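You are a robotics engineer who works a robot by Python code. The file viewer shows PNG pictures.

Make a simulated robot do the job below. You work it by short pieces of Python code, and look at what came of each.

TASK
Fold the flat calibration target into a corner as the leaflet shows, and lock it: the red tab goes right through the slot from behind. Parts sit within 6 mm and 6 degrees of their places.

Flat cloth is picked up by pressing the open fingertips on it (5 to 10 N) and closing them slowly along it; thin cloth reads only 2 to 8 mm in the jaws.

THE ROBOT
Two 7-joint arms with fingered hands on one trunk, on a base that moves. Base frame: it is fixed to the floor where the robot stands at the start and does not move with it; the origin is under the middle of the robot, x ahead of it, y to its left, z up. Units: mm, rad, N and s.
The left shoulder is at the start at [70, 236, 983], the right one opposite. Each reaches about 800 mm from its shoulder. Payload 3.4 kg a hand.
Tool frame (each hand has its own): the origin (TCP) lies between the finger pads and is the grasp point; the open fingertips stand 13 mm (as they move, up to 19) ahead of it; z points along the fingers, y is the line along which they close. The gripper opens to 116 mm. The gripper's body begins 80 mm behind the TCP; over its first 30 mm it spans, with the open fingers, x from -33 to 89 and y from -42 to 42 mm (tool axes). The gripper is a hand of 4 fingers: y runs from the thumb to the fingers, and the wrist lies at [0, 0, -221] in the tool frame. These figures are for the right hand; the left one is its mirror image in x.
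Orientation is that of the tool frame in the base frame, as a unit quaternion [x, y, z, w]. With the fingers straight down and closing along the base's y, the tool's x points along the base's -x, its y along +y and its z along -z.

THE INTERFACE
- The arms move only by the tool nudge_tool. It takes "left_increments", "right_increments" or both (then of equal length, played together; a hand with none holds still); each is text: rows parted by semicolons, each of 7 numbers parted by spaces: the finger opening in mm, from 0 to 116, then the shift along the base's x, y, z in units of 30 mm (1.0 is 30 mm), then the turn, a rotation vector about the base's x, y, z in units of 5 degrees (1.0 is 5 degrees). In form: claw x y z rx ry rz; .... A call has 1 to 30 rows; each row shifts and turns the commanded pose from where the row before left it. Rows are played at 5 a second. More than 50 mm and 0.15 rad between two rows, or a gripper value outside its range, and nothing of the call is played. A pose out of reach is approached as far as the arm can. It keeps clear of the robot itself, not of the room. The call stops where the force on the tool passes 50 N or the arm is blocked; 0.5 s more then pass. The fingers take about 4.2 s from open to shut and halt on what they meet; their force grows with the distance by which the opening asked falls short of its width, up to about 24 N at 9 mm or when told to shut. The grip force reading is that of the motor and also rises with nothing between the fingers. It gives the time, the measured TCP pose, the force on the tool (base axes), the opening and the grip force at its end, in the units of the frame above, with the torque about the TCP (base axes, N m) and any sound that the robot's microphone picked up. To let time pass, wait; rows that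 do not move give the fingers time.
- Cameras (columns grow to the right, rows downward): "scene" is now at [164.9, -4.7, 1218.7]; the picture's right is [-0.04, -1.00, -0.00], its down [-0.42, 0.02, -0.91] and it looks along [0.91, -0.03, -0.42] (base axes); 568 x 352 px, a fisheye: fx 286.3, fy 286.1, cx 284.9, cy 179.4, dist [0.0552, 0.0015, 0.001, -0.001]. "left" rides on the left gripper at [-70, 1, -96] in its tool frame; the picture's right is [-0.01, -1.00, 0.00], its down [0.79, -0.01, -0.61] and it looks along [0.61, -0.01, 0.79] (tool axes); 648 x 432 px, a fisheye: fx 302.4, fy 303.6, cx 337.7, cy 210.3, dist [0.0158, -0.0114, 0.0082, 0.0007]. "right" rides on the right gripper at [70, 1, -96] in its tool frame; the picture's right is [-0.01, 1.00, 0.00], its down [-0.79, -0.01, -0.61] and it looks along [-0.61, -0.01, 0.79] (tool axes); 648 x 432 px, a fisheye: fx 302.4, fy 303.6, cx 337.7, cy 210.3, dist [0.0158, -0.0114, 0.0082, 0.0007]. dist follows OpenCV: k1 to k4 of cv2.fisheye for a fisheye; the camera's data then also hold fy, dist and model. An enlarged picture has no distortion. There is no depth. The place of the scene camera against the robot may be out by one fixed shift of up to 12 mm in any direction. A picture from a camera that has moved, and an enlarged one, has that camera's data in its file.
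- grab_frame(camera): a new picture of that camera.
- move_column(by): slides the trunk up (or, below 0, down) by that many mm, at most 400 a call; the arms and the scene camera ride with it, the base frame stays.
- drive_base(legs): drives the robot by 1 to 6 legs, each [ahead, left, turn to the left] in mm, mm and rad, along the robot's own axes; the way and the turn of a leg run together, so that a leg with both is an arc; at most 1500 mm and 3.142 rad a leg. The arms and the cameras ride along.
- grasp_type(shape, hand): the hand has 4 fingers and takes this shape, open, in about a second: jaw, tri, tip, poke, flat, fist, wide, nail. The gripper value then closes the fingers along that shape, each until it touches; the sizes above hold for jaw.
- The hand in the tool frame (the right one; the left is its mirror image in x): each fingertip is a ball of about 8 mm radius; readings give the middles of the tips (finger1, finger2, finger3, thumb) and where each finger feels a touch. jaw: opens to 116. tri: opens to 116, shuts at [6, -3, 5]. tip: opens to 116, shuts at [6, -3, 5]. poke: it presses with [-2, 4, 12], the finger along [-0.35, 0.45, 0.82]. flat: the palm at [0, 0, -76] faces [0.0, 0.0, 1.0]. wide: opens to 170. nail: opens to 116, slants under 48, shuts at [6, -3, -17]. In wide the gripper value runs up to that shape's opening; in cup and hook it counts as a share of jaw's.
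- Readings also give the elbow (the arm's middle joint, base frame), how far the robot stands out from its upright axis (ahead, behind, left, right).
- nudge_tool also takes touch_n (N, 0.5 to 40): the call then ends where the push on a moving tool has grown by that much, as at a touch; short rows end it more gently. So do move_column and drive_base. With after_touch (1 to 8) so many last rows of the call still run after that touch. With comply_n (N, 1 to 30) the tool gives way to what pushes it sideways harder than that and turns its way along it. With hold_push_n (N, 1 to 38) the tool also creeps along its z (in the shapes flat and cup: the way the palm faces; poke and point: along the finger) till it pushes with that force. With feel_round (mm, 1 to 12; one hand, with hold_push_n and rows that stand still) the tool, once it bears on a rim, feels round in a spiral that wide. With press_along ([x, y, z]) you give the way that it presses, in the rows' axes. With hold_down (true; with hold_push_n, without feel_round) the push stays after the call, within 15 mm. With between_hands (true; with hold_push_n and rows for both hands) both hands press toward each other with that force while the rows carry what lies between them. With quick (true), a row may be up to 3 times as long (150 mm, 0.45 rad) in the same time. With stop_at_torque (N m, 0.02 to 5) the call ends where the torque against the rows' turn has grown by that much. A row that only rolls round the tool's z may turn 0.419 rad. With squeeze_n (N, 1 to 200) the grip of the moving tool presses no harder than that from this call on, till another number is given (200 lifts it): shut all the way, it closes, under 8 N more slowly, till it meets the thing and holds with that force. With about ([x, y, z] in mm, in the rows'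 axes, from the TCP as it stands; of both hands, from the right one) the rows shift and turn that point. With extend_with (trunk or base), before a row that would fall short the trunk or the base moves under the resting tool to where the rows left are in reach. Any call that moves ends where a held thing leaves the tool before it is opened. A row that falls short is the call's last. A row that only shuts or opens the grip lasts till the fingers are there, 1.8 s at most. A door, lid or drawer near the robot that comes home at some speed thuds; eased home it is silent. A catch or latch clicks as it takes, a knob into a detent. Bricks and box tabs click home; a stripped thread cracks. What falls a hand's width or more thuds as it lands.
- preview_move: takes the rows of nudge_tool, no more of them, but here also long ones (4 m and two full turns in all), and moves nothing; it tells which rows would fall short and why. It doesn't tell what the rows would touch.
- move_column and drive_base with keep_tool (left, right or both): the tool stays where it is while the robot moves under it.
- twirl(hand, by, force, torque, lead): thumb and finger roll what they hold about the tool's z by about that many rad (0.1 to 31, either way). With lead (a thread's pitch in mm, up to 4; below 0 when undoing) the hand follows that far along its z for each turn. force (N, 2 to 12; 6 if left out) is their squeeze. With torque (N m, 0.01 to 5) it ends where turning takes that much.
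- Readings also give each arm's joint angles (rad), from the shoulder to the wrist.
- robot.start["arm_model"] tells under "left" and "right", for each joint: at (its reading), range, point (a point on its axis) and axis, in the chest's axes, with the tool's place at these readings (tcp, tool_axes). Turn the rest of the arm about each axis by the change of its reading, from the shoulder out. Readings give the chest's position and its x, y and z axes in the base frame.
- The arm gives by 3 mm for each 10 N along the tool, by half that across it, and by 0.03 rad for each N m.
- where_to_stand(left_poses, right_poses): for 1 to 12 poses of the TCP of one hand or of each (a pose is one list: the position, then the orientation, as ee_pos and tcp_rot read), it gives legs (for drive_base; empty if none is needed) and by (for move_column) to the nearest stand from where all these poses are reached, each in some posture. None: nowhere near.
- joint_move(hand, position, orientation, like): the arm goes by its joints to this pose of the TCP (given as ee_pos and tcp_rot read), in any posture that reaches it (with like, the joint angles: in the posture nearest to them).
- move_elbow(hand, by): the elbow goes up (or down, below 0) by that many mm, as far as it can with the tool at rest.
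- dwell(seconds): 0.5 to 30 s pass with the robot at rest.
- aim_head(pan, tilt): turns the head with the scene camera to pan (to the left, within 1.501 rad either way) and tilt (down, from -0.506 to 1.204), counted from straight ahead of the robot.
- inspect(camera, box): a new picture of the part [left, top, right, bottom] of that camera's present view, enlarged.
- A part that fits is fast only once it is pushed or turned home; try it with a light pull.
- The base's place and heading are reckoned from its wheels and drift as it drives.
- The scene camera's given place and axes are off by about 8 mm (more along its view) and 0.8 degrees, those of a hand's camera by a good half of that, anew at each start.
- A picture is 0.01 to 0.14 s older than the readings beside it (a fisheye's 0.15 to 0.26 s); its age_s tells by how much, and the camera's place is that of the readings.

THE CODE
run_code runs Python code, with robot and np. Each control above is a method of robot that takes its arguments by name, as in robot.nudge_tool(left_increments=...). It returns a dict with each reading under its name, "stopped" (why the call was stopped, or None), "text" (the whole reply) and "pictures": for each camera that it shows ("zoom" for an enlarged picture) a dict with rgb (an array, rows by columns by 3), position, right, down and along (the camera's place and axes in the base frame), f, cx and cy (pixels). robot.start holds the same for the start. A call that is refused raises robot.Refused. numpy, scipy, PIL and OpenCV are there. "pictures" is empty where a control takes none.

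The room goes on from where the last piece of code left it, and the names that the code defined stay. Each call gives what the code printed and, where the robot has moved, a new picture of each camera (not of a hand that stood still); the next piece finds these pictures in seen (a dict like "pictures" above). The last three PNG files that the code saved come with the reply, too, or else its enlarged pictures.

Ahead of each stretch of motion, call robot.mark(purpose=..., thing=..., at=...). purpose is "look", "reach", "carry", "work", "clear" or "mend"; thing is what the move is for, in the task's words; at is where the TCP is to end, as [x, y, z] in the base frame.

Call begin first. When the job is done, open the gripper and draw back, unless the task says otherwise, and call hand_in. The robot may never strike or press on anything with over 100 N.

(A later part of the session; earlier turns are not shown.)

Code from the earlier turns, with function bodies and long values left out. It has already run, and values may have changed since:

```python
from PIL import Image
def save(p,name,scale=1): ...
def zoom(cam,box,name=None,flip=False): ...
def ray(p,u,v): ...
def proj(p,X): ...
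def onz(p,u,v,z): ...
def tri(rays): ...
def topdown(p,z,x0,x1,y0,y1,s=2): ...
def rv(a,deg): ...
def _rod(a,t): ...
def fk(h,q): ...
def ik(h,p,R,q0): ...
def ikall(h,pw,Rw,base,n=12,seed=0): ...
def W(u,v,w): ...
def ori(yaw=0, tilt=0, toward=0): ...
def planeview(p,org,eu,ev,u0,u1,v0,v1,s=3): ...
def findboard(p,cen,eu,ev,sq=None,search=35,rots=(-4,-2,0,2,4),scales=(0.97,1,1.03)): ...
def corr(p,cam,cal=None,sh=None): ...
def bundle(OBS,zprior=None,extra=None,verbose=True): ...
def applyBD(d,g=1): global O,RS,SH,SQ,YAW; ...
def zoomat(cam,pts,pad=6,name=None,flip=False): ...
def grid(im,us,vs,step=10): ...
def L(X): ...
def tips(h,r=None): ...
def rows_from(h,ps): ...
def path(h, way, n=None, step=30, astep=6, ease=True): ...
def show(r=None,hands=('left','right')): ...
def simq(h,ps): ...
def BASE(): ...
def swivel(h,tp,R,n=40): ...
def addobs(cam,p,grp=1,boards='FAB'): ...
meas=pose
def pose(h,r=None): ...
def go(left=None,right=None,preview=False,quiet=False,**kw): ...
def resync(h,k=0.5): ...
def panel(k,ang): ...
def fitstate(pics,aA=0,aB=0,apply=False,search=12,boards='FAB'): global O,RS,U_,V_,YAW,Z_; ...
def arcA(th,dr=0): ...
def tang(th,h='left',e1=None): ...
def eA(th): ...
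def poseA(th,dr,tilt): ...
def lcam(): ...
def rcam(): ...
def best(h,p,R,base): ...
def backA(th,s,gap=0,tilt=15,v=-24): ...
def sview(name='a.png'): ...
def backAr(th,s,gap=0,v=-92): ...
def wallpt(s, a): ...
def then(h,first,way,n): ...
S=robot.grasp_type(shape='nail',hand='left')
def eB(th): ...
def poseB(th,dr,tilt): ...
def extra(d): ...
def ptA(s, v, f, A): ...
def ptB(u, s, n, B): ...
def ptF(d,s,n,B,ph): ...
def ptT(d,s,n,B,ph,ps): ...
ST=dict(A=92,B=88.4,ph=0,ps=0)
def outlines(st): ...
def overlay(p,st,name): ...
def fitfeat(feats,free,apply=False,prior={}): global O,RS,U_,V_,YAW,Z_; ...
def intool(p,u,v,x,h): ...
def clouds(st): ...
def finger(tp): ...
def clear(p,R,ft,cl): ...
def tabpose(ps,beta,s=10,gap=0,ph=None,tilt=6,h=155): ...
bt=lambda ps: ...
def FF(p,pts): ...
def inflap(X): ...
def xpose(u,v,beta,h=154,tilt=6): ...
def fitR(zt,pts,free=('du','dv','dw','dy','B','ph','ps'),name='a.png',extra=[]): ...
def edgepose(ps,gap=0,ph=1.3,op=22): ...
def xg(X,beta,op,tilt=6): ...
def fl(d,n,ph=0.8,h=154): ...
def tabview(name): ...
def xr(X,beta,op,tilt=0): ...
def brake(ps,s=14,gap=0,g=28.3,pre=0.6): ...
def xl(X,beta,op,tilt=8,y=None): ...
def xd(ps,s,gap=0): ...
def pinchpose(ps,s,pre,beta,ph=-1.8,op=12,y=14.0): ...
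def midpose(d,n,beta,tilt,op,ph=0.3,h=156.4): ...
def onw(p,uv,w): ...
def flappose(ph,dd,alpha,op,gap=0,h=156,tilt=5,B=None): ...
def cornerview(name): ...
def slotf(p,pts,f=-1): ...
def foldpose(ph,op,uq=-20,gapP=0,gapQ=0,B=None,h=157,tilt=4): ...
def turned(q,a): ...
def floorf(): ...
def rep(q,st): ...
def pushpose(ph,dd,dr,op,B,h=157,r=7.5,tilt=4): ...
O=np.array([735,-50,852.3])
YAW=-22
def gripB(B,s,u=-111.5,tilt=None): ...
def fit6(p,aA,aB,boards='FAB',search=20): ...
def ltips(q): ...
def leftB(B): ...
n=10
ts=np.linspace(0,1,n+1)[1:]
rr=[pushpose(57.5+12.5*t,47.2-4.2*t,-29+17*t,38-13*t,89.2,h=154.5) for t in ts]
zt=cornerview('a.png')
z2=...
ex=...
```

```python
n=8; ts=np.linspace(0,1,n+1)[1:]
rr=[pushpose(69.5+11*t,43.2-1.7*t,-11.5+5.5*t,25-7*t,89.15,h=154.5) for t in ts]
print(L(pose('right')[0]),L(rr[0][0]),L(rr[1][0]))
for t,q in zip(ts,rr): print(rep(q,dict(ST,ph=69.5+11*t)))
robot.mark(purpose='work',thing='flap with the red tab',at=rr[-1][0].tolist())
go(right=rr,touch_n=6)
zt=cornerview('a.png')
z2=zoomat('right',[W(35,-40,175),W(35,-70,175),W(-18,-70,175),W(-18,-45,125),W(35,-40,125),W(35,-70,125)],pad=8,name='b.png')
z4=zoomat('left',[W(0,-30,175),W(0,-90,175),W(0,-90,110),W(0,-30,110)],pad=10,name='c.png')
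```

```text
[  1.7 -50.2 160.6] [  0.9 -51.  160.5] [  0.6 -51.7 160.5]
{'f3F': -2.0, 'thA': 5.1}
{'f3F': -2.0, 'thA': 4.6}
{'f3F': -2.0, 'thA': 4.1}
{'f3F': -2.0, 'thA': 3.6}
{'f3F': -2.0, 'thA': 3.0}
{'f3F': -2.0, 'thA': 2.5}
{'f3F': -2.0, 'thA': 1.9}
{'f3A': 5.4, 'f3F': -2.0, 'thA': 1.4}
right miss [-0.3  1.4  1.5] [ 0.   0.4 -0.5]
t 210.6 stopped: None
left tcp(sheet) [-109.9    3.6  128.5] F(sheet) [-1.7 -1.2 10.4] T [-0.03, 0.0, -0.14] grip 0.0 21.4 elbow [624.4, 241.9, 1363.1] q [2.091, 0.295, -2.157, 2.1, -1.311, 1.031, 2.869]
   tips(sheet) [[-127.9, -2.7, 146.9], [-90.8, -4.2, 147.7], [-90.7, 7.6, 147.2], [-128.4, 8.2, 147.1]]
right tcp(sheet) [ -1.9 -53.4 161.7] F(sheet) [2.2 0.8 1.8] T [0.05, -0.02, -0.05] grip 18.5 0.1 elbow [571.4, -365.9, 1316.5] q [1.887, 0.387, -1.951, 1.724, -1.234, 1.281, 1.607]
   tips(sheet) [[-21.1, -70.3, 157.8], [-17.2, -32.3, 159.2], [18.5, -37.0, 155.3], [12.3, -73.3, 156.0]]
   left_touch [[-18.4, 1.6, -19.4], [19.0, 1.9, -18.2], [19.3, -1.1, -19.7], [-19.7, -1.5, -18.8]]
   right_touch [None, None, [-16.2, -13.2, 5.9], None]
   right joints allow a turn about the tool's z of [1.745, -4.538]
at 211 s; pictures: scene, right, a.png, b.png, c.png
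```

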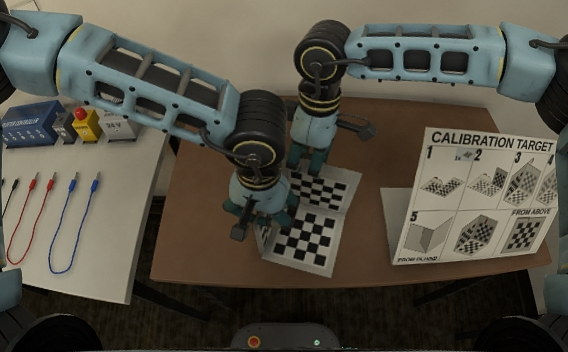

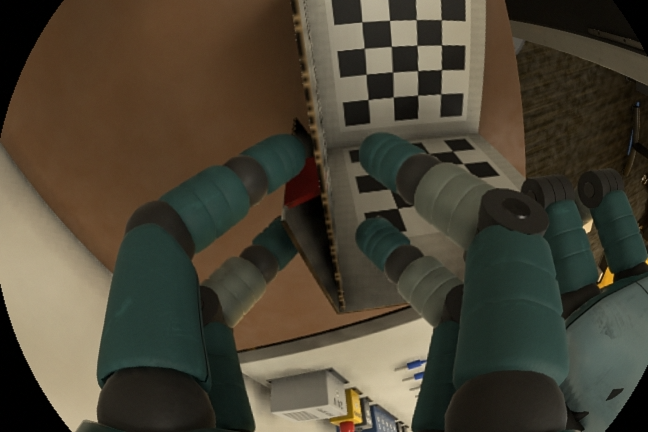

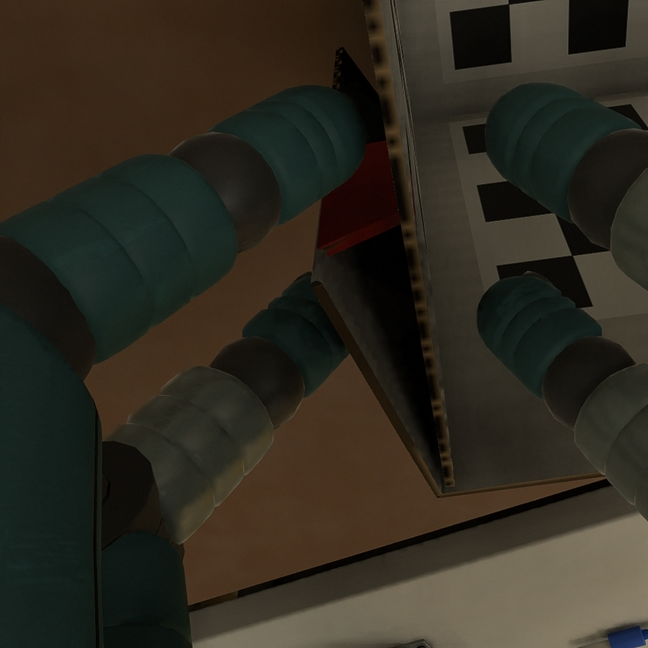

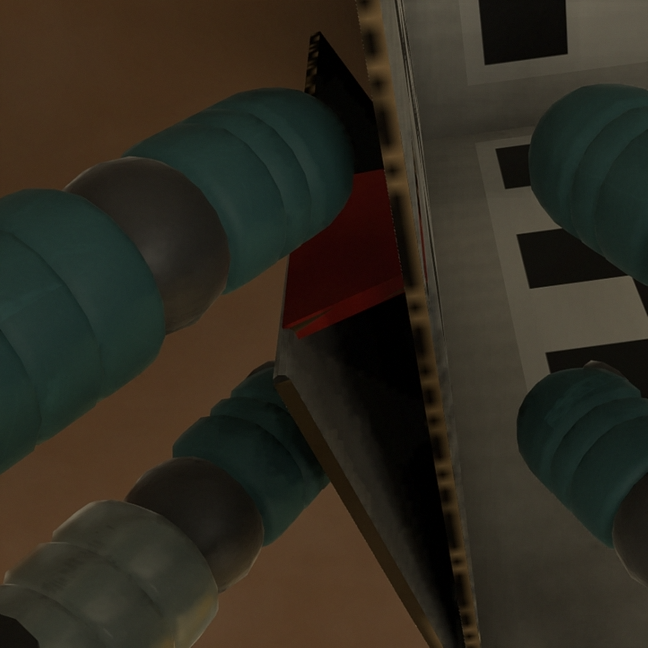

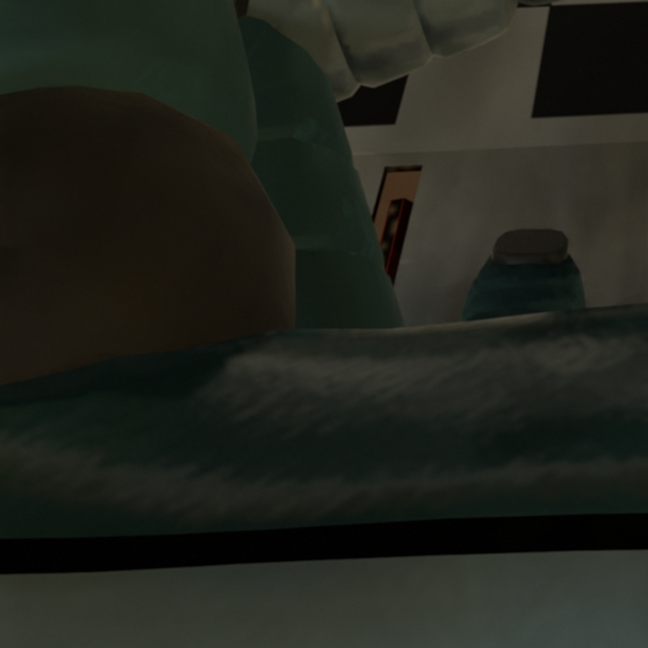

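```python
def pinchpose(uc,vc,dr,op,h=154.5,tilt=2):
    R=ori(90+dr,tilt,dr); return W(uc,vc,h)-R@np.array([0,0,5.]),R,op
p0,R0=pose('right'); c0=L(p0+R0@np.array([0,0,5.])); print(c0)
rr=[pinchpose(c0[0]+(2.0-c0[0])*t,c0[1]+(-57.3-c0[1])*t,-6+6*t,op,h=c0[2]+(153.5-c0[2])*t,tilt=4-2*t) for t,op in ((.2,15),(.4,15),(.6,12),(.8,12),(1,0),(1,0),(1,0),(1,0),(1,0))]
for q in rr[:5]: print(np.round(ltips(q),1).tolist())
robot.mark(purpose='work',thing='red tab through the slot',at=rr[-1][0].tolist())
go(right=rr,squeeze_n=15)
print(S['text'])
zt=cornerview('a.png')
z2=zoomat('right',[W(25,-40,175),W(25,-70,175),W(-25,-70,175),W(-25,-45,125),W(25,-40,125),W(25,-70,125)],pad=8,name='b.png')
z4=zoomat('left',[W(0,-30,175),W(0,-90,175),W(0,-90,110),W(0,-30,110)],pad=10,name='c.png')
```

```text
[ -1.9 -54.8 155.3]
[[-18.2, -72.9, 155.9], [-15.0, -35.0, 155.9], [15.8, -37.6, 154.0], [12.7, -75.5, 154.0]]
[[-17.0, -73.8, 155.4], [-14.6, -35.8, 155.4], [16.3, -37.8, 153.7], [13.9, -75.7, 153.7]]
[[-14.3, -74.7, 154.9], [-12.8, -36.7, 154.9], [15.2, -37.9, 153.5], [13.6, -75.9, 153.5]]
[[-13.2, -75.5, 154.4], [-12.4, -37.5, 154.4], [15.6, -38.1, 153.3], [14.8, -76.1, 153.3]]
[[-6.0, -76.3, 153.8], [-6.0, -38.3, 153.8], [10.0, -38.3, 153.2], [10.0, -76.3, 153.2]]
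right miss [-1.5  0.9 -0.1] [-0.3  0.6 -0.3]
t 212.6 stopped: None
left tcp(sheet) [-109.6    3.5  128.6] F(sheet) [ 0.  -1.9 10.2] T [0.02, 0.04, -0.13] grip 0.0 21.6 elbow [622.9, 239.5, 1360.1] q [2.091, 0.293, -2.155, 2.098, -1.309, 1.033, 2.868]
   tips(sheet) [[-127.7, -2.7, 147.0], [-90.6, -4.2, 147.8], [-90.5, 7.6, 147.3], [-128.2, 8.2, 147.2]]
right tcp(sheet) [  0.6 -56.4 158.4] F(sheet) [-1.1  1.9  0.5] T [0.01, 0.01, -0.1] grip 13.1 14.4 elbow [574.0, -361.8, 1315.7] q [1.888, 0.382, -1.955, 1.735, -1.271, 1.286, 1.525]
   tips(sheet) [[-6.4, -75.3, 157.7], [-4.7, -37.7, 157.3], [10.3, -36.7, 156.0], [7.0, -74.0, 157.1]]
   left_mean force [-0.9, -1.88, 9.89]
   left_touch [[-18.9, 1.7, -19.0], [19.1, 1.3, -19.0], [19.7, -0.9, -19.2], [-19.2, -0.5, -18.8]]
   right_mean force [-0.26, 2.79, 0.11]
   right_touch [[19.8, 1.1, 0.6], [-19.5, 1.3, 1.2], [-18.6, -4.3, 2.1], [18.3, -0.7, 1.2]]
   right joints allow a turn about the tool's z of [1.92, -4.538]
   heard click
t: 212.6
left_ee_pos: [629.3, -10.5, 981.0]
left_tcp_rot: [0.981, -0.191, 0.004, -0.023]
left_force: [-0.7, -1.8, 10.2]
left_mean force: [-0.9, -1.88, 9.89]
left_torque: [0.02, 0.04, -0.13]
left_grip_width: 0.0
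left_grip_force: 21.6
left_shape: nail
left_fingertips: [[-18.0, 5.5, -18.6], [19.1, 6.7, -19.5], [19.1, -5.1, -18.5], [-18.6, -5.4, -18.3]]
left_touch: [[-18.9, 1.7, -19.0], [19.1, 1.3, -19.0], [19.7, -0.9, -19.2], [-19.2, -0.5, -18.8]]
left_joint angles: [2.091, 0.293, -2.155, 2.098, -1.309, 1.033, 2.868]
left_elbow: [622.9, 239.5, 1360.1]
right_ee_pos: [709.8, -106.8, 1010.8]
right_tcp_rot: [-0.56, 0.828, 0.015, -0.016]
right_force: [-0.3, 2.2, 0.5]
right_mean force: [-0.26, 2.79, 0.11]
right_torque: [0.01, 0.01, -0.1]
right_grip_width: 13.1
right_grip_force: 14.4
right_shape: jaw
right_fingertips: [[18.9, 6.9, 1.2], [-18.7, 5.4, 1.2], [-19.8, -9.6, 1.8], [17.6, -6.5, 1.2]]
right_touch: [[19.8, 1.1, 0.6], [-19.5, 1.3, 1.2], [-18.6, -4.3, 2.1], [18.3, -0.7, 1.2]]
right_joint angles: [1.888, 0.382, -1.955, 1.735, -1.271, 1.286, 1.525]
right_elbow: [574.0, -361.8, 1315.7]
right joints allow a turn about the tool's z of: [1.92, -4.538]
trunk travel left (down, up): [-750.0, 190.0]
robot x, y, heading: [282.3, -17.1, -0.104]
stands out: [494.0, 263.0, 360.0, 380.0]
chest position: [285.9, -18.1, 1243.0]
chest axes: [[0.9947, -0.1031, -0.0018], [0.1031, 0.9947, -0.0001], [0.0018, -0.0001, 1.0]]
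head pan, tilt: [-0.002, 1.002]
heard: click
at 213 s; pictures: scene, right, a.png, b.png, c.png
```

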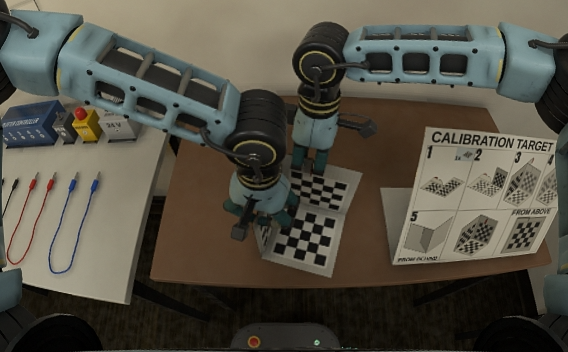

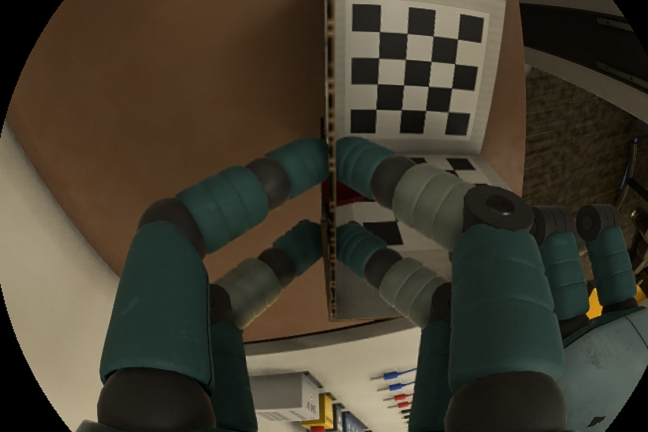

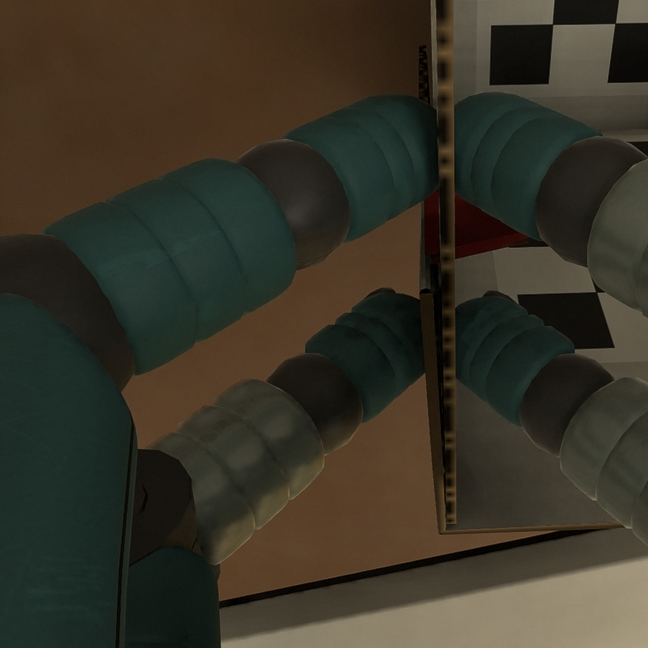

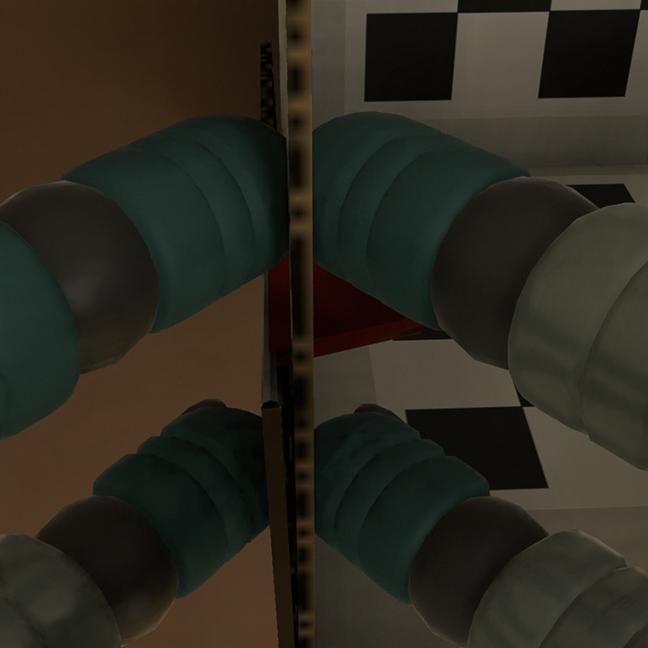

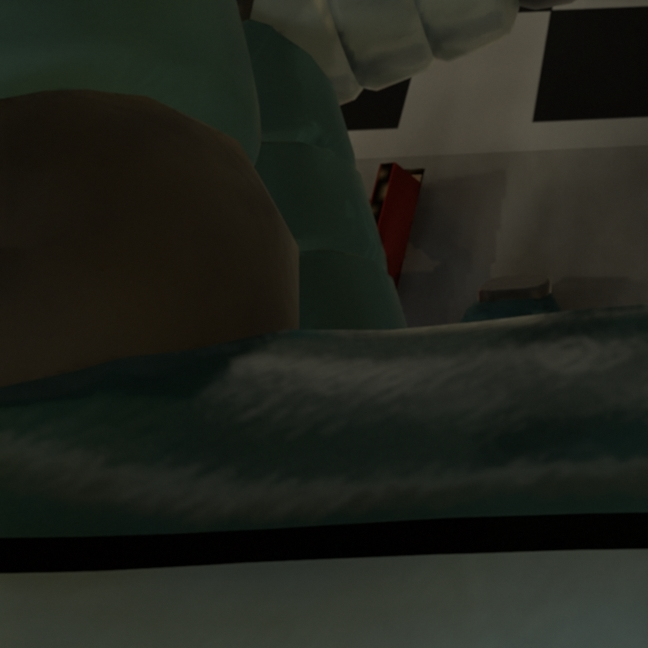

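```python
p0,R0=pose('right')
robot.mark(purpose='clear',thing='flap with the red tab',at=p0.tolist())
go(right=[(p0,R0,22),(p0,R0,36),(p0,R0,36)])
zt=cornerview('a.png')
z2=zoomat('right',[W(25,-40,175),W(25,-70,175),W(-25,-70,175),W(-25,-45,125),W(25,-40,125),W(25,-70,125)],pad=8,name='b.png')
z4=zoomat('left',[W(0,-30,175),W(0,-90,175),W(0,-90,110),W(0,-30,110)],pad=10,name='c.png')
```

```text
right miss [-1.   0.8 -0.3] [-0.5  0.5 -0.3]
t 215.2 stopped: None
left tcp(sheet) [-109.6    3.7  128.4] F(sheet) [ 0.1 -0.8 10. ] T [-0.04, 0.02, -0.07] grip 0.0 21.8 elbow [623.3, 244.2, 1363.7] q [2.091, 0.295, -2.157, 2.1, -1.311, 1.031, 2.869]
   tips(sheet) [[-127.6, -2.6, 146.8], [-90.5, -4.0, 147.6], [-91.0, 7.6, 148.3], [-128.1, 8.3, 147.0]]
right tcp(sheet) [  1.1 -56.5 158.2] F(sheet) [-0.3 -0.4  0. ] T [0.0, 0.01, -0.01] grip 35.1 0.0 elbow [574.7, -362.6, 1315.3] q [1.888, 0.382, -1.955, 1.735, -1.271, 1.286, 1.524]
   tips(sheet) [[-24.0, -75.5, 155.7], [-24.8, -37.3, 153.3], [25.8, -37.8, 152.6], [26.4, -74.4, 153.2]]
   left_mean force [-0.23, -0.44, 9.81]
   left_touch [[-19.4, 2.3, -18.7], [18.7, 1.1, -19.0], [19.7, -0.9, -19.7], [-19.4, -1.4, -18.9]]
   right_mean force [-0.14, 0.59, 0.22]
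   right joints allow a turn about the tool's z of [1.92, -4.538]
at 215 s; pictures: scene, right, a.png, b.png, c.png
```

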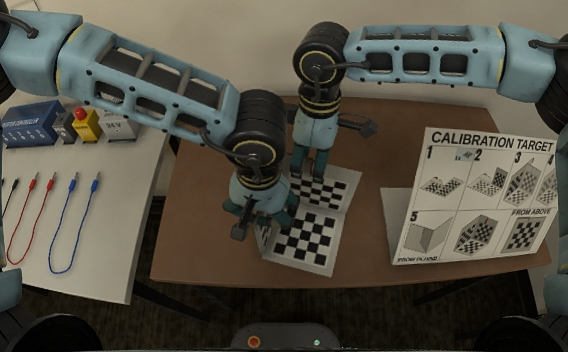

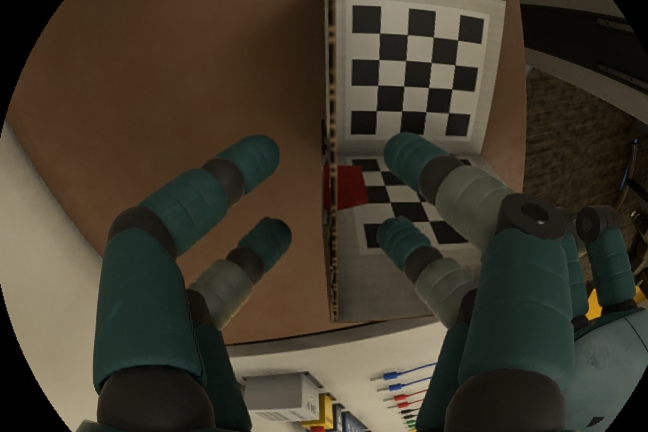

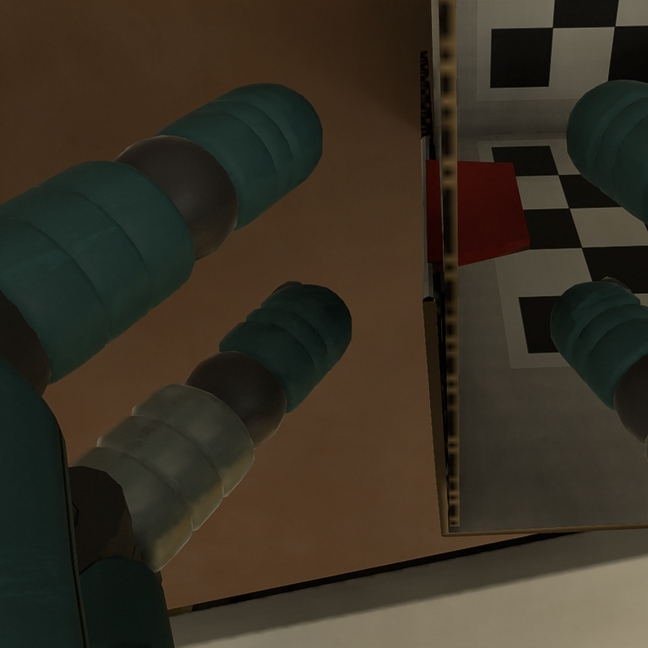

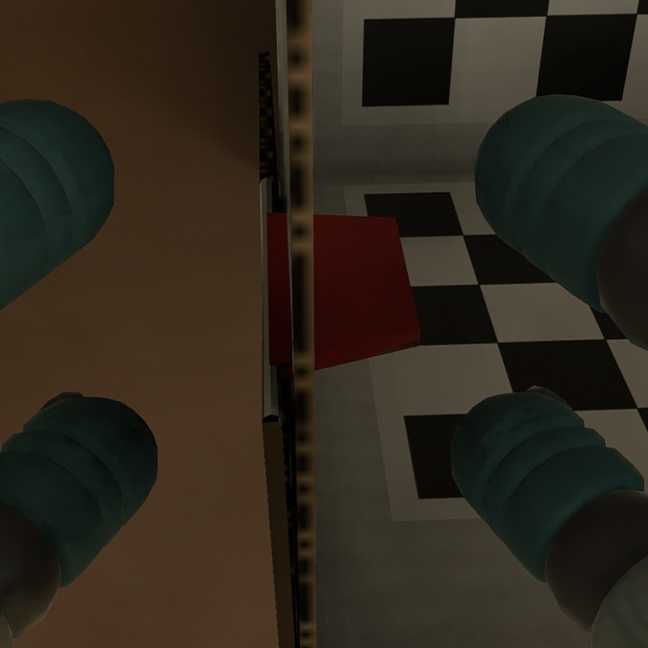

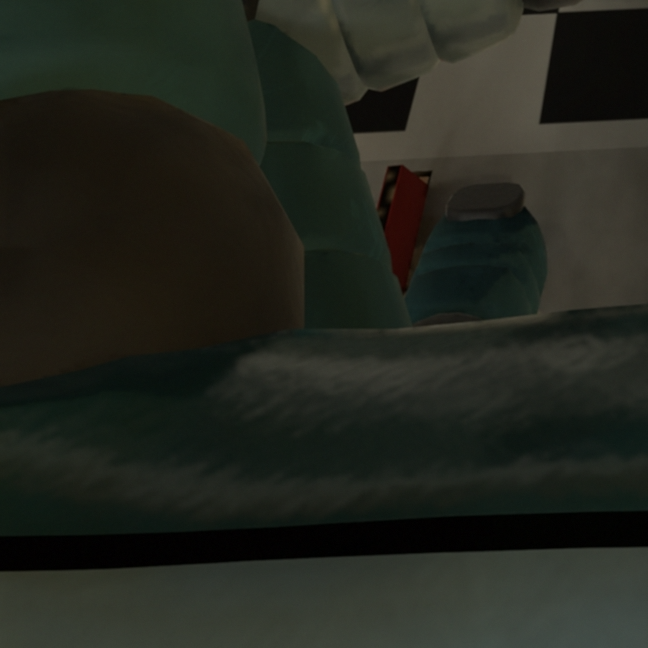

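```python
ST.update(ph=89,A=90,B=89.5)
ex=FF(z2,dict(tiptopo=(419,333),tiplowo=(396,218),flow=(270,52),ftop=(280,421)))
fitR(zt,dict(Acorner=(450,529),hinge=(446,535)),free=('du','dv','dw','dy','A','B','ph','ps'),extra=ex+floorf()); print(ST)
pl,Rl=pose('left'); pr,Rr_=pose('right'); plm=meas('left')[0]
print(pl,plm)
p1=np.array([plm[0],plm[1],plm[2]+0.3])
l0=[(pl+(p1-pl)*0.6,Rl,0),(p1,Rl,0),(p1,Rl,24),(p1,Rl,24)]
go(left=then('left',l0,[(p1+[0,0,55],Rl,24),(p1+[-15,110,115],Rl,40)],12),right=[(pr,Rr_,36)]*4+path('right',[(pr+[0,0,55],Rr_,36),(pr+[5,-25,125],Rr_,36)],n=12),preview=True)
```

```text
{'du': '0.6+-0.2', 'dv': '1.2+-0.2', 'dw': '1.8+-0.3', 'dy': '0.0+-0.1', 'A': '89.4+-0.1', 'B': '89.0+-0.1', 'ph': '88.5+-0.1', 'ps': '88.1+-0.8'} res [-0.1 -2.1  0.1 -0.   1.2 -0.2 -0.   0.1 -1.  -3.8 -0.6  0.4 -0.3 -0.2
 -0.2  0.  -0.1  0.5 -0.1  0. ]
tips [[-24.6 -76.7 153.9]
 [-25.4 -38.4 151.6]
 [ 25.2 -39.  150.9]
 [ 25.7 -75.6 151.5]]
hinge [  4.8 -57.5 154.2] tab tip [-11.1 -58.5 154.3]
Y' (array([ 78.7,  29.9, 153.3]), array([ 30.5, -17.4]))
Y (array([ 40.4,  29.8, 151.7]), array([29.1, 20.9]))
X (array([ 42.2, -20.8, 150.9]), array([-21.4,  17.4]))
X' (array([ 78.8, -20.4, 150.9]), array([-19.8, -19.2]))
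{'A': np.float64(89.42055483073358), 'B': np.float64(88.98293821118628), 'ph': np.float64(88.54104250381461), 'ps': np.float64(88.09835158665678)}
[631.2  -8.2 977.6] [629.4 -10.4 980.8]
every row is in reach
left fingertips at the last pose, as now bent (base frame): [[594.0, 99.0, 1114.0], [629.0, 85.0, 1114.0], [634.0, 96.0, 1114.0], [598.0, 109.0, 1114.0]]
right fingertips at the last pose, as now bent (base frame): [[686.0, -140.0, 1133.0], [699.0, -104.0, 1132.0], [746.0, -123.0, 1131.0], [734.0, -158.0, 1131.0]]
at 215 s; pictures: scene, a.png
```

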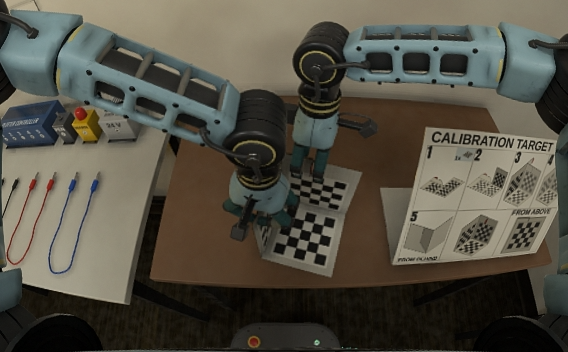

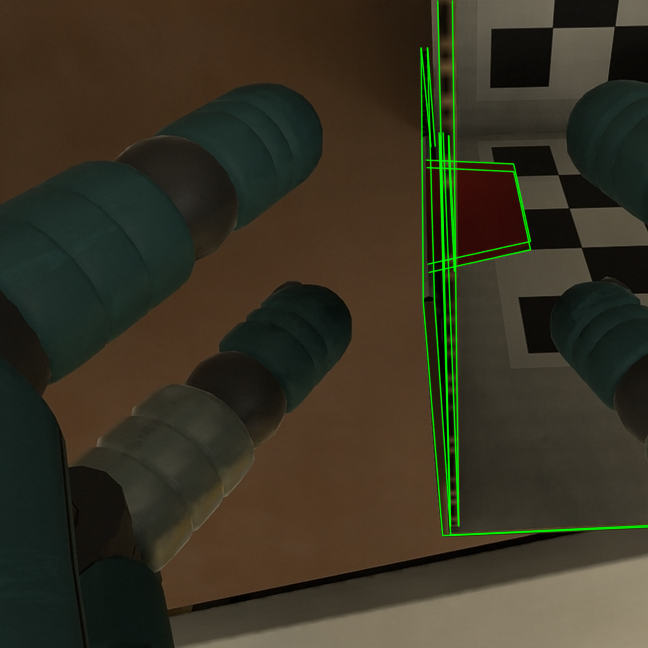

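```python
robot.mark(purpose='clear',thing='side wall of the calibration target',at=p1.tolist())
go(left=l0)
zt=cornerview('a.png')
```

```text
left miss [ 0.5  0.2 -0.5] [-0.1  0.   0.1]
t 216.8 stopped: None
left tcp(sheet) [-109.7    2.7  126.5] F(sheet) [ 0.2 -0.1 -0.5] T [0.03, -0.02, 0.02] grip 24.1 0.1 elbow [623.8, 238.3, 1361.4] q [2.091, 0.286, -2.152, 2.098, -1.307, 1.033, 2.88]
   tips(sheet) [[-129.0, -18.6, 142.4], [-90.3, -17.4, 142.7], [-90.8, 21.5, 145.3], [-128.5, 22.6, 144.7]]
right tcp(sheet) [  0.7 -58.  156.7] F(sheet) [-0.1  1.   0. ] T [0.0, 0.01, 0.01] grip 35.1 0.1 elbow [574.7, -362.6, 1315.3] q [1.888, 0.38, -1.955, 1.735, -1.271, 1.288, 1.524]
   tips(sheet) [[-24.4, -77.0, 154.1], [-25.2, -38.7, 151.8], [25.4, -39.2, 151.0], [25.9, -75.8, 151.7]]
   left_mean force [0.42, -0.09, -0.58]
   right_mean force [0.08, 0.14, -0.22]
   left joints allow a turn about the tool's z of [5.934, -0.698]
at 217 s; pictures: scene, left, a.png
```

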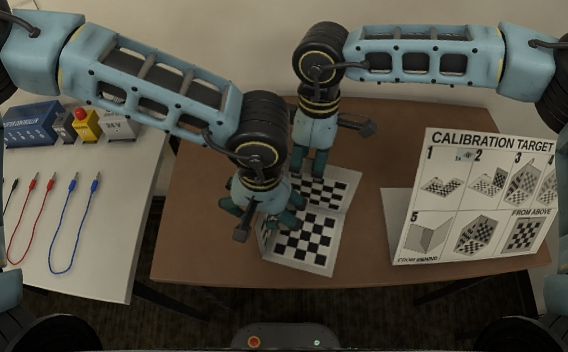

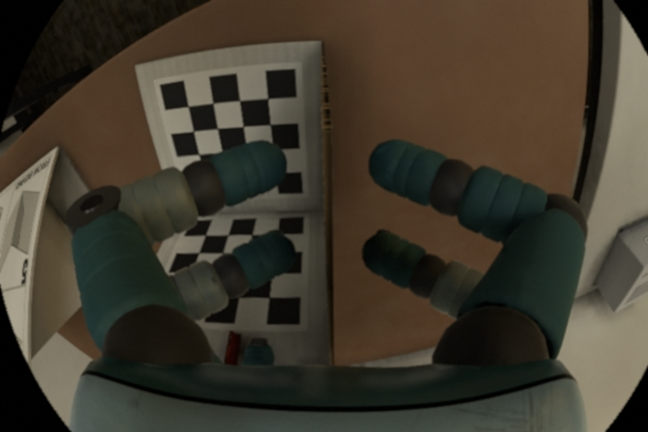

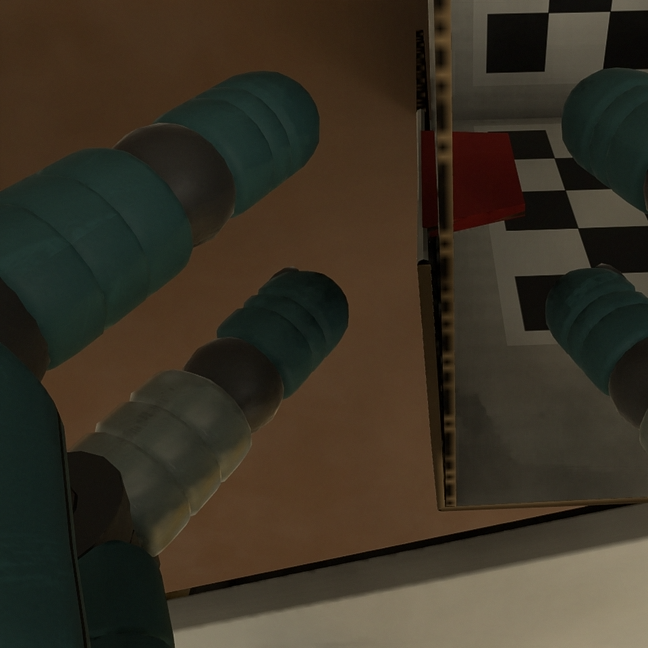

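```python
pl,Rl=pose('left'); pr,Rr_=pose('right')
ll=path('left',[(pl+[0,0,55],Rl,24),(pl+[-15,110,125],Rl,50)],n=12); rr=path('right',[(pr+[0,0,45],Rr_,36),(pr+[5,-25,130],Rr_,60)],n=12)
robot.mark(purpose='clear',thing='calibration target',at=rr[-1][0].tolist())
go(left=ll,right=rr)
sv=sview('a.png'); zt=cornerview('b.png')
z3=zoomat('scene',[W(0,10,185),W(0,-100,185),W(-20,-100,110),W(-20,10,110)],pad=6,name='c.png')
```

```text
left miss [ 0.1  0.3 -2.7] [ 0.1 -0.1  0.1]
right miss [-1.3  2.2 -0.3] [-0.6  0.6 -0.3]
t 220.1 stopped: None
left tcp(sheet) [-164.5   99.5  249.3] F(sheet) [0.3 0.1 0.3] T [0.02, -0.02, 0.04] grip 50.1 0.1 elbow [539.1, 381.6, 1383.5] q [2.407, 0.845, -2.059, 2.367, -1.094, 1.382, 2.625]
   tips(sheet) [[-183.2, 69.1, 259.3], [-145.6, 68.9, 259.7], [-145.3, 128.8, 262.8], [-183.5, 128.4, 262.1]]
right tcp(sheet) [ 14.1 -77.7 286.5] F(sheet) [-0.3 -0.1  0.2] T [0.0, -0.01, -0.02] grip 59.4 0.1 elbow [546.0, -382.9, 1364.3] q [2.086, 0.463, -1.819, 1.669, -1.079, 1.545, 1.414]
   tips(sheet) [[-23.8, -96.7, 282.7], [-23.1, -58.5, 282.6], [51.6, -57.8, 281.2], [51.3, -96.6, 280.5]]
   left joints allow a turn about the tool's z of [5.76, -0.698]
   right joints allow a turn about the tool's z of [2.094, -4.538]
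at 220 s; pictures: scene, right, left, a.png, b.png, c.png
```

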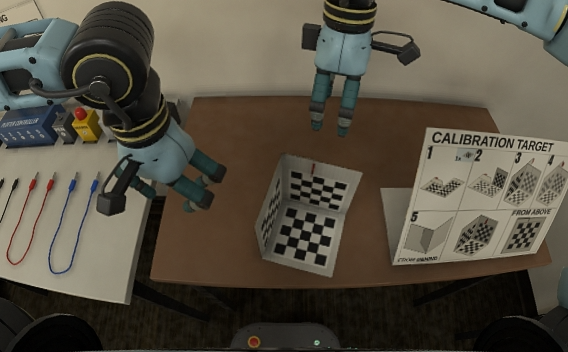

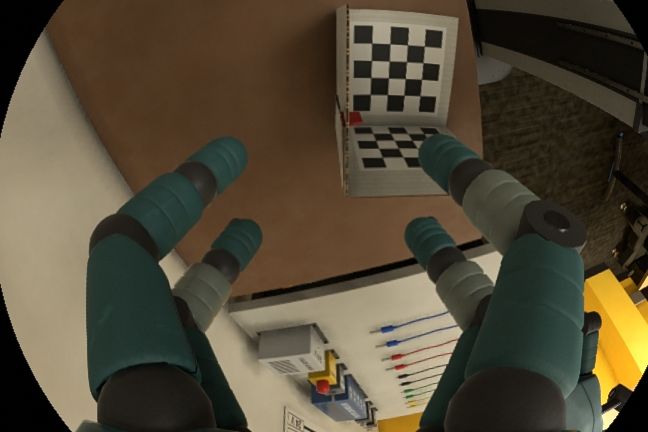

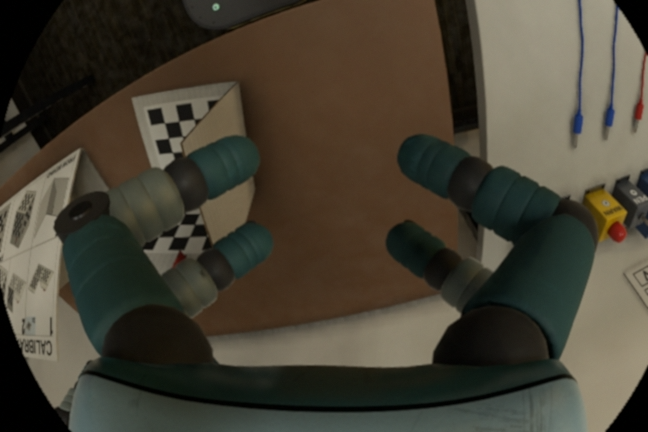

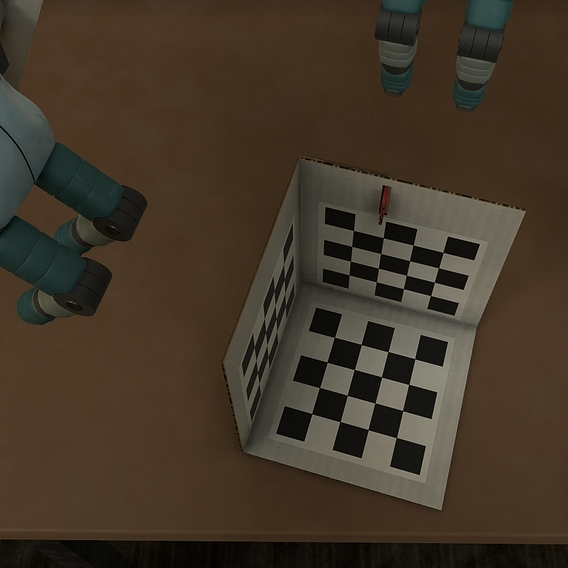

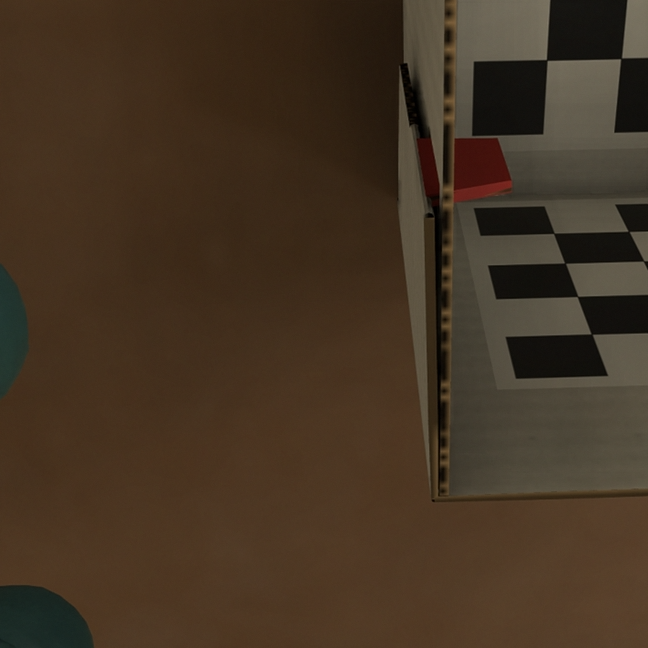

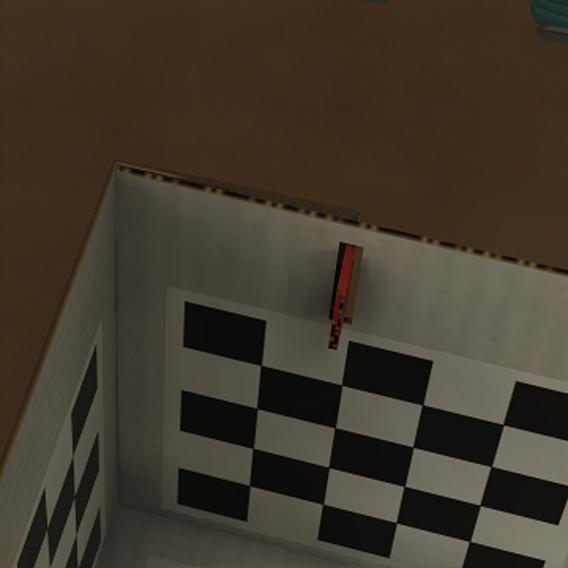

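```python
fitR(zt,dict(Acorner=(439,495),hinge=(434,500),ftop=(434,215),flow=(407,64),tiptopo=(511,181),tiplowo=(498,139)),free=('du','dv','dw','dy','A','B','ph','ps'),extra=floorf()); print(ST,O,YAW)
zoom('scene',[385,120,568,275],'b.png')
p=robot.start['pictures']['scene']; im=p['rgb'].copy()
try:
    pc=corr(p,'scene'); overlay(pc,dict(A=0,B=0,ph=0,ps=0),'c.png')
    im=Image.open('c.png'); uv=proj(pc,[O])[0]; im.crop((int(uv[0]-130),int(uv[1]-80),int(uv[0]+130),int(uv[1]+80))).resize((1040,640),Image.LANCZOS).save('c.png')
except Exception as e: print(e)
```

```text
{'du': '-0.0+-0.2', 'dv': '-2.2+-0.3', 'dw': '-0.4+-0.6', 'dy': '0.0+-0.1', 'A': '89.4+-0.1', 'B': '89.6+-0.1', 'ph': '88.6+-0.2', 'ps': '88.4+-1.1'} res [-0.  -0.6  0.4 -0.3 -0.4  1.1 -0.4 -3.9  0.7  0.6 -0.1 -0.7 -0.3  0.1
  0.1  0.6  0.1  0.6 -0.3  0. ]
tips [[-23.8 -94.4 283.1]
 [-23.1 -56.2 283.1]
 [ 51.6 -55.7 281.6]
 [ 51.3 -94.4 280.9]]
hinge [  4.8 -59.2 153.6] tab tip [-11.2 -60.  153.6]
Y' (array([ 95.8,  29.5, 283.2]), array([ 30.5, -34.6]))
Y (array([ 57.6,  27.8, 283.4]), array([27.7,  3.5]))
X (array([ 58.9, -46.9, 282. ]), array([-46.9,   0.1]))
X' (array([ 97.5, -45.6, 281.1]), array([-44.5, -38.5]))
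{'A': np.float64(89.42901348260146), 'B': np.float64(89.58971523638066), 'ph': np.float64(88.58226468806023), 'ps': np.float64(88.40990829588814)} [730.1 -55.3 853.7] -21.53771133555132
at 220 s; pictures: a.png, b.png, c.png
```

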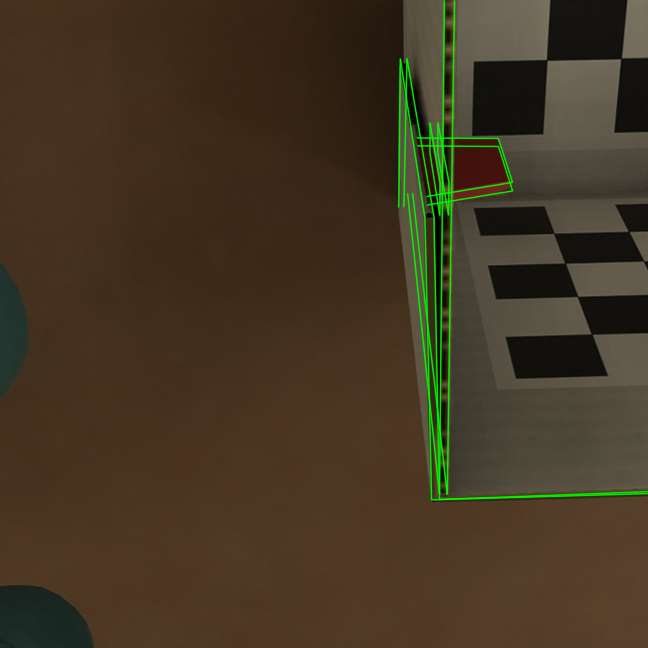

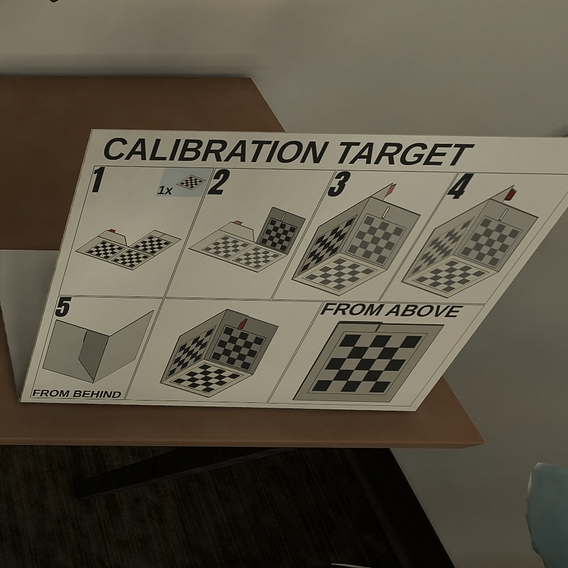

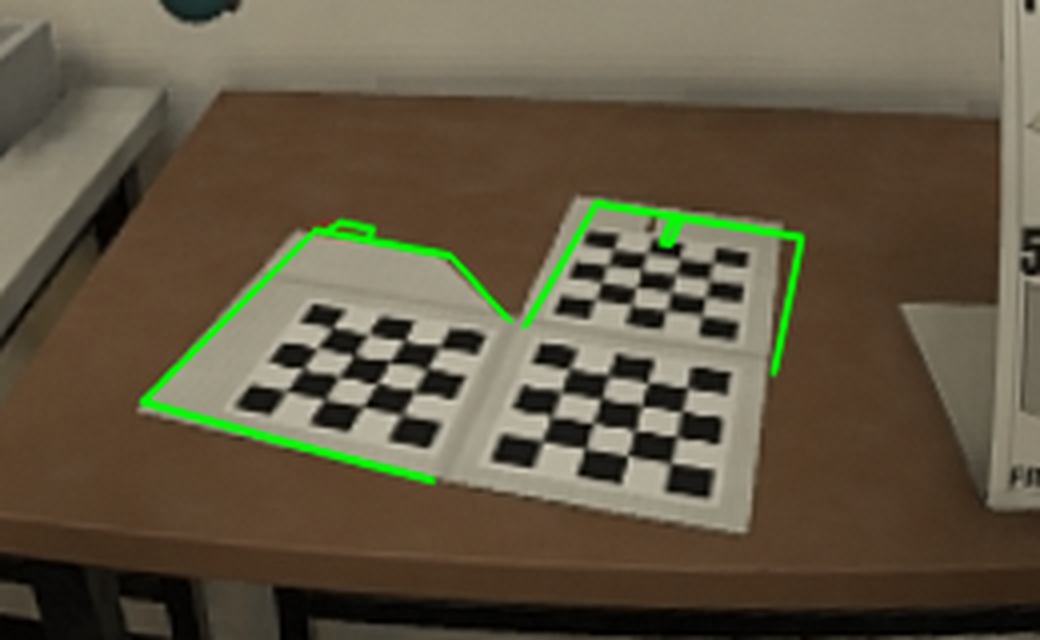

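Request:
hand_in()

```text
Handed in.
```

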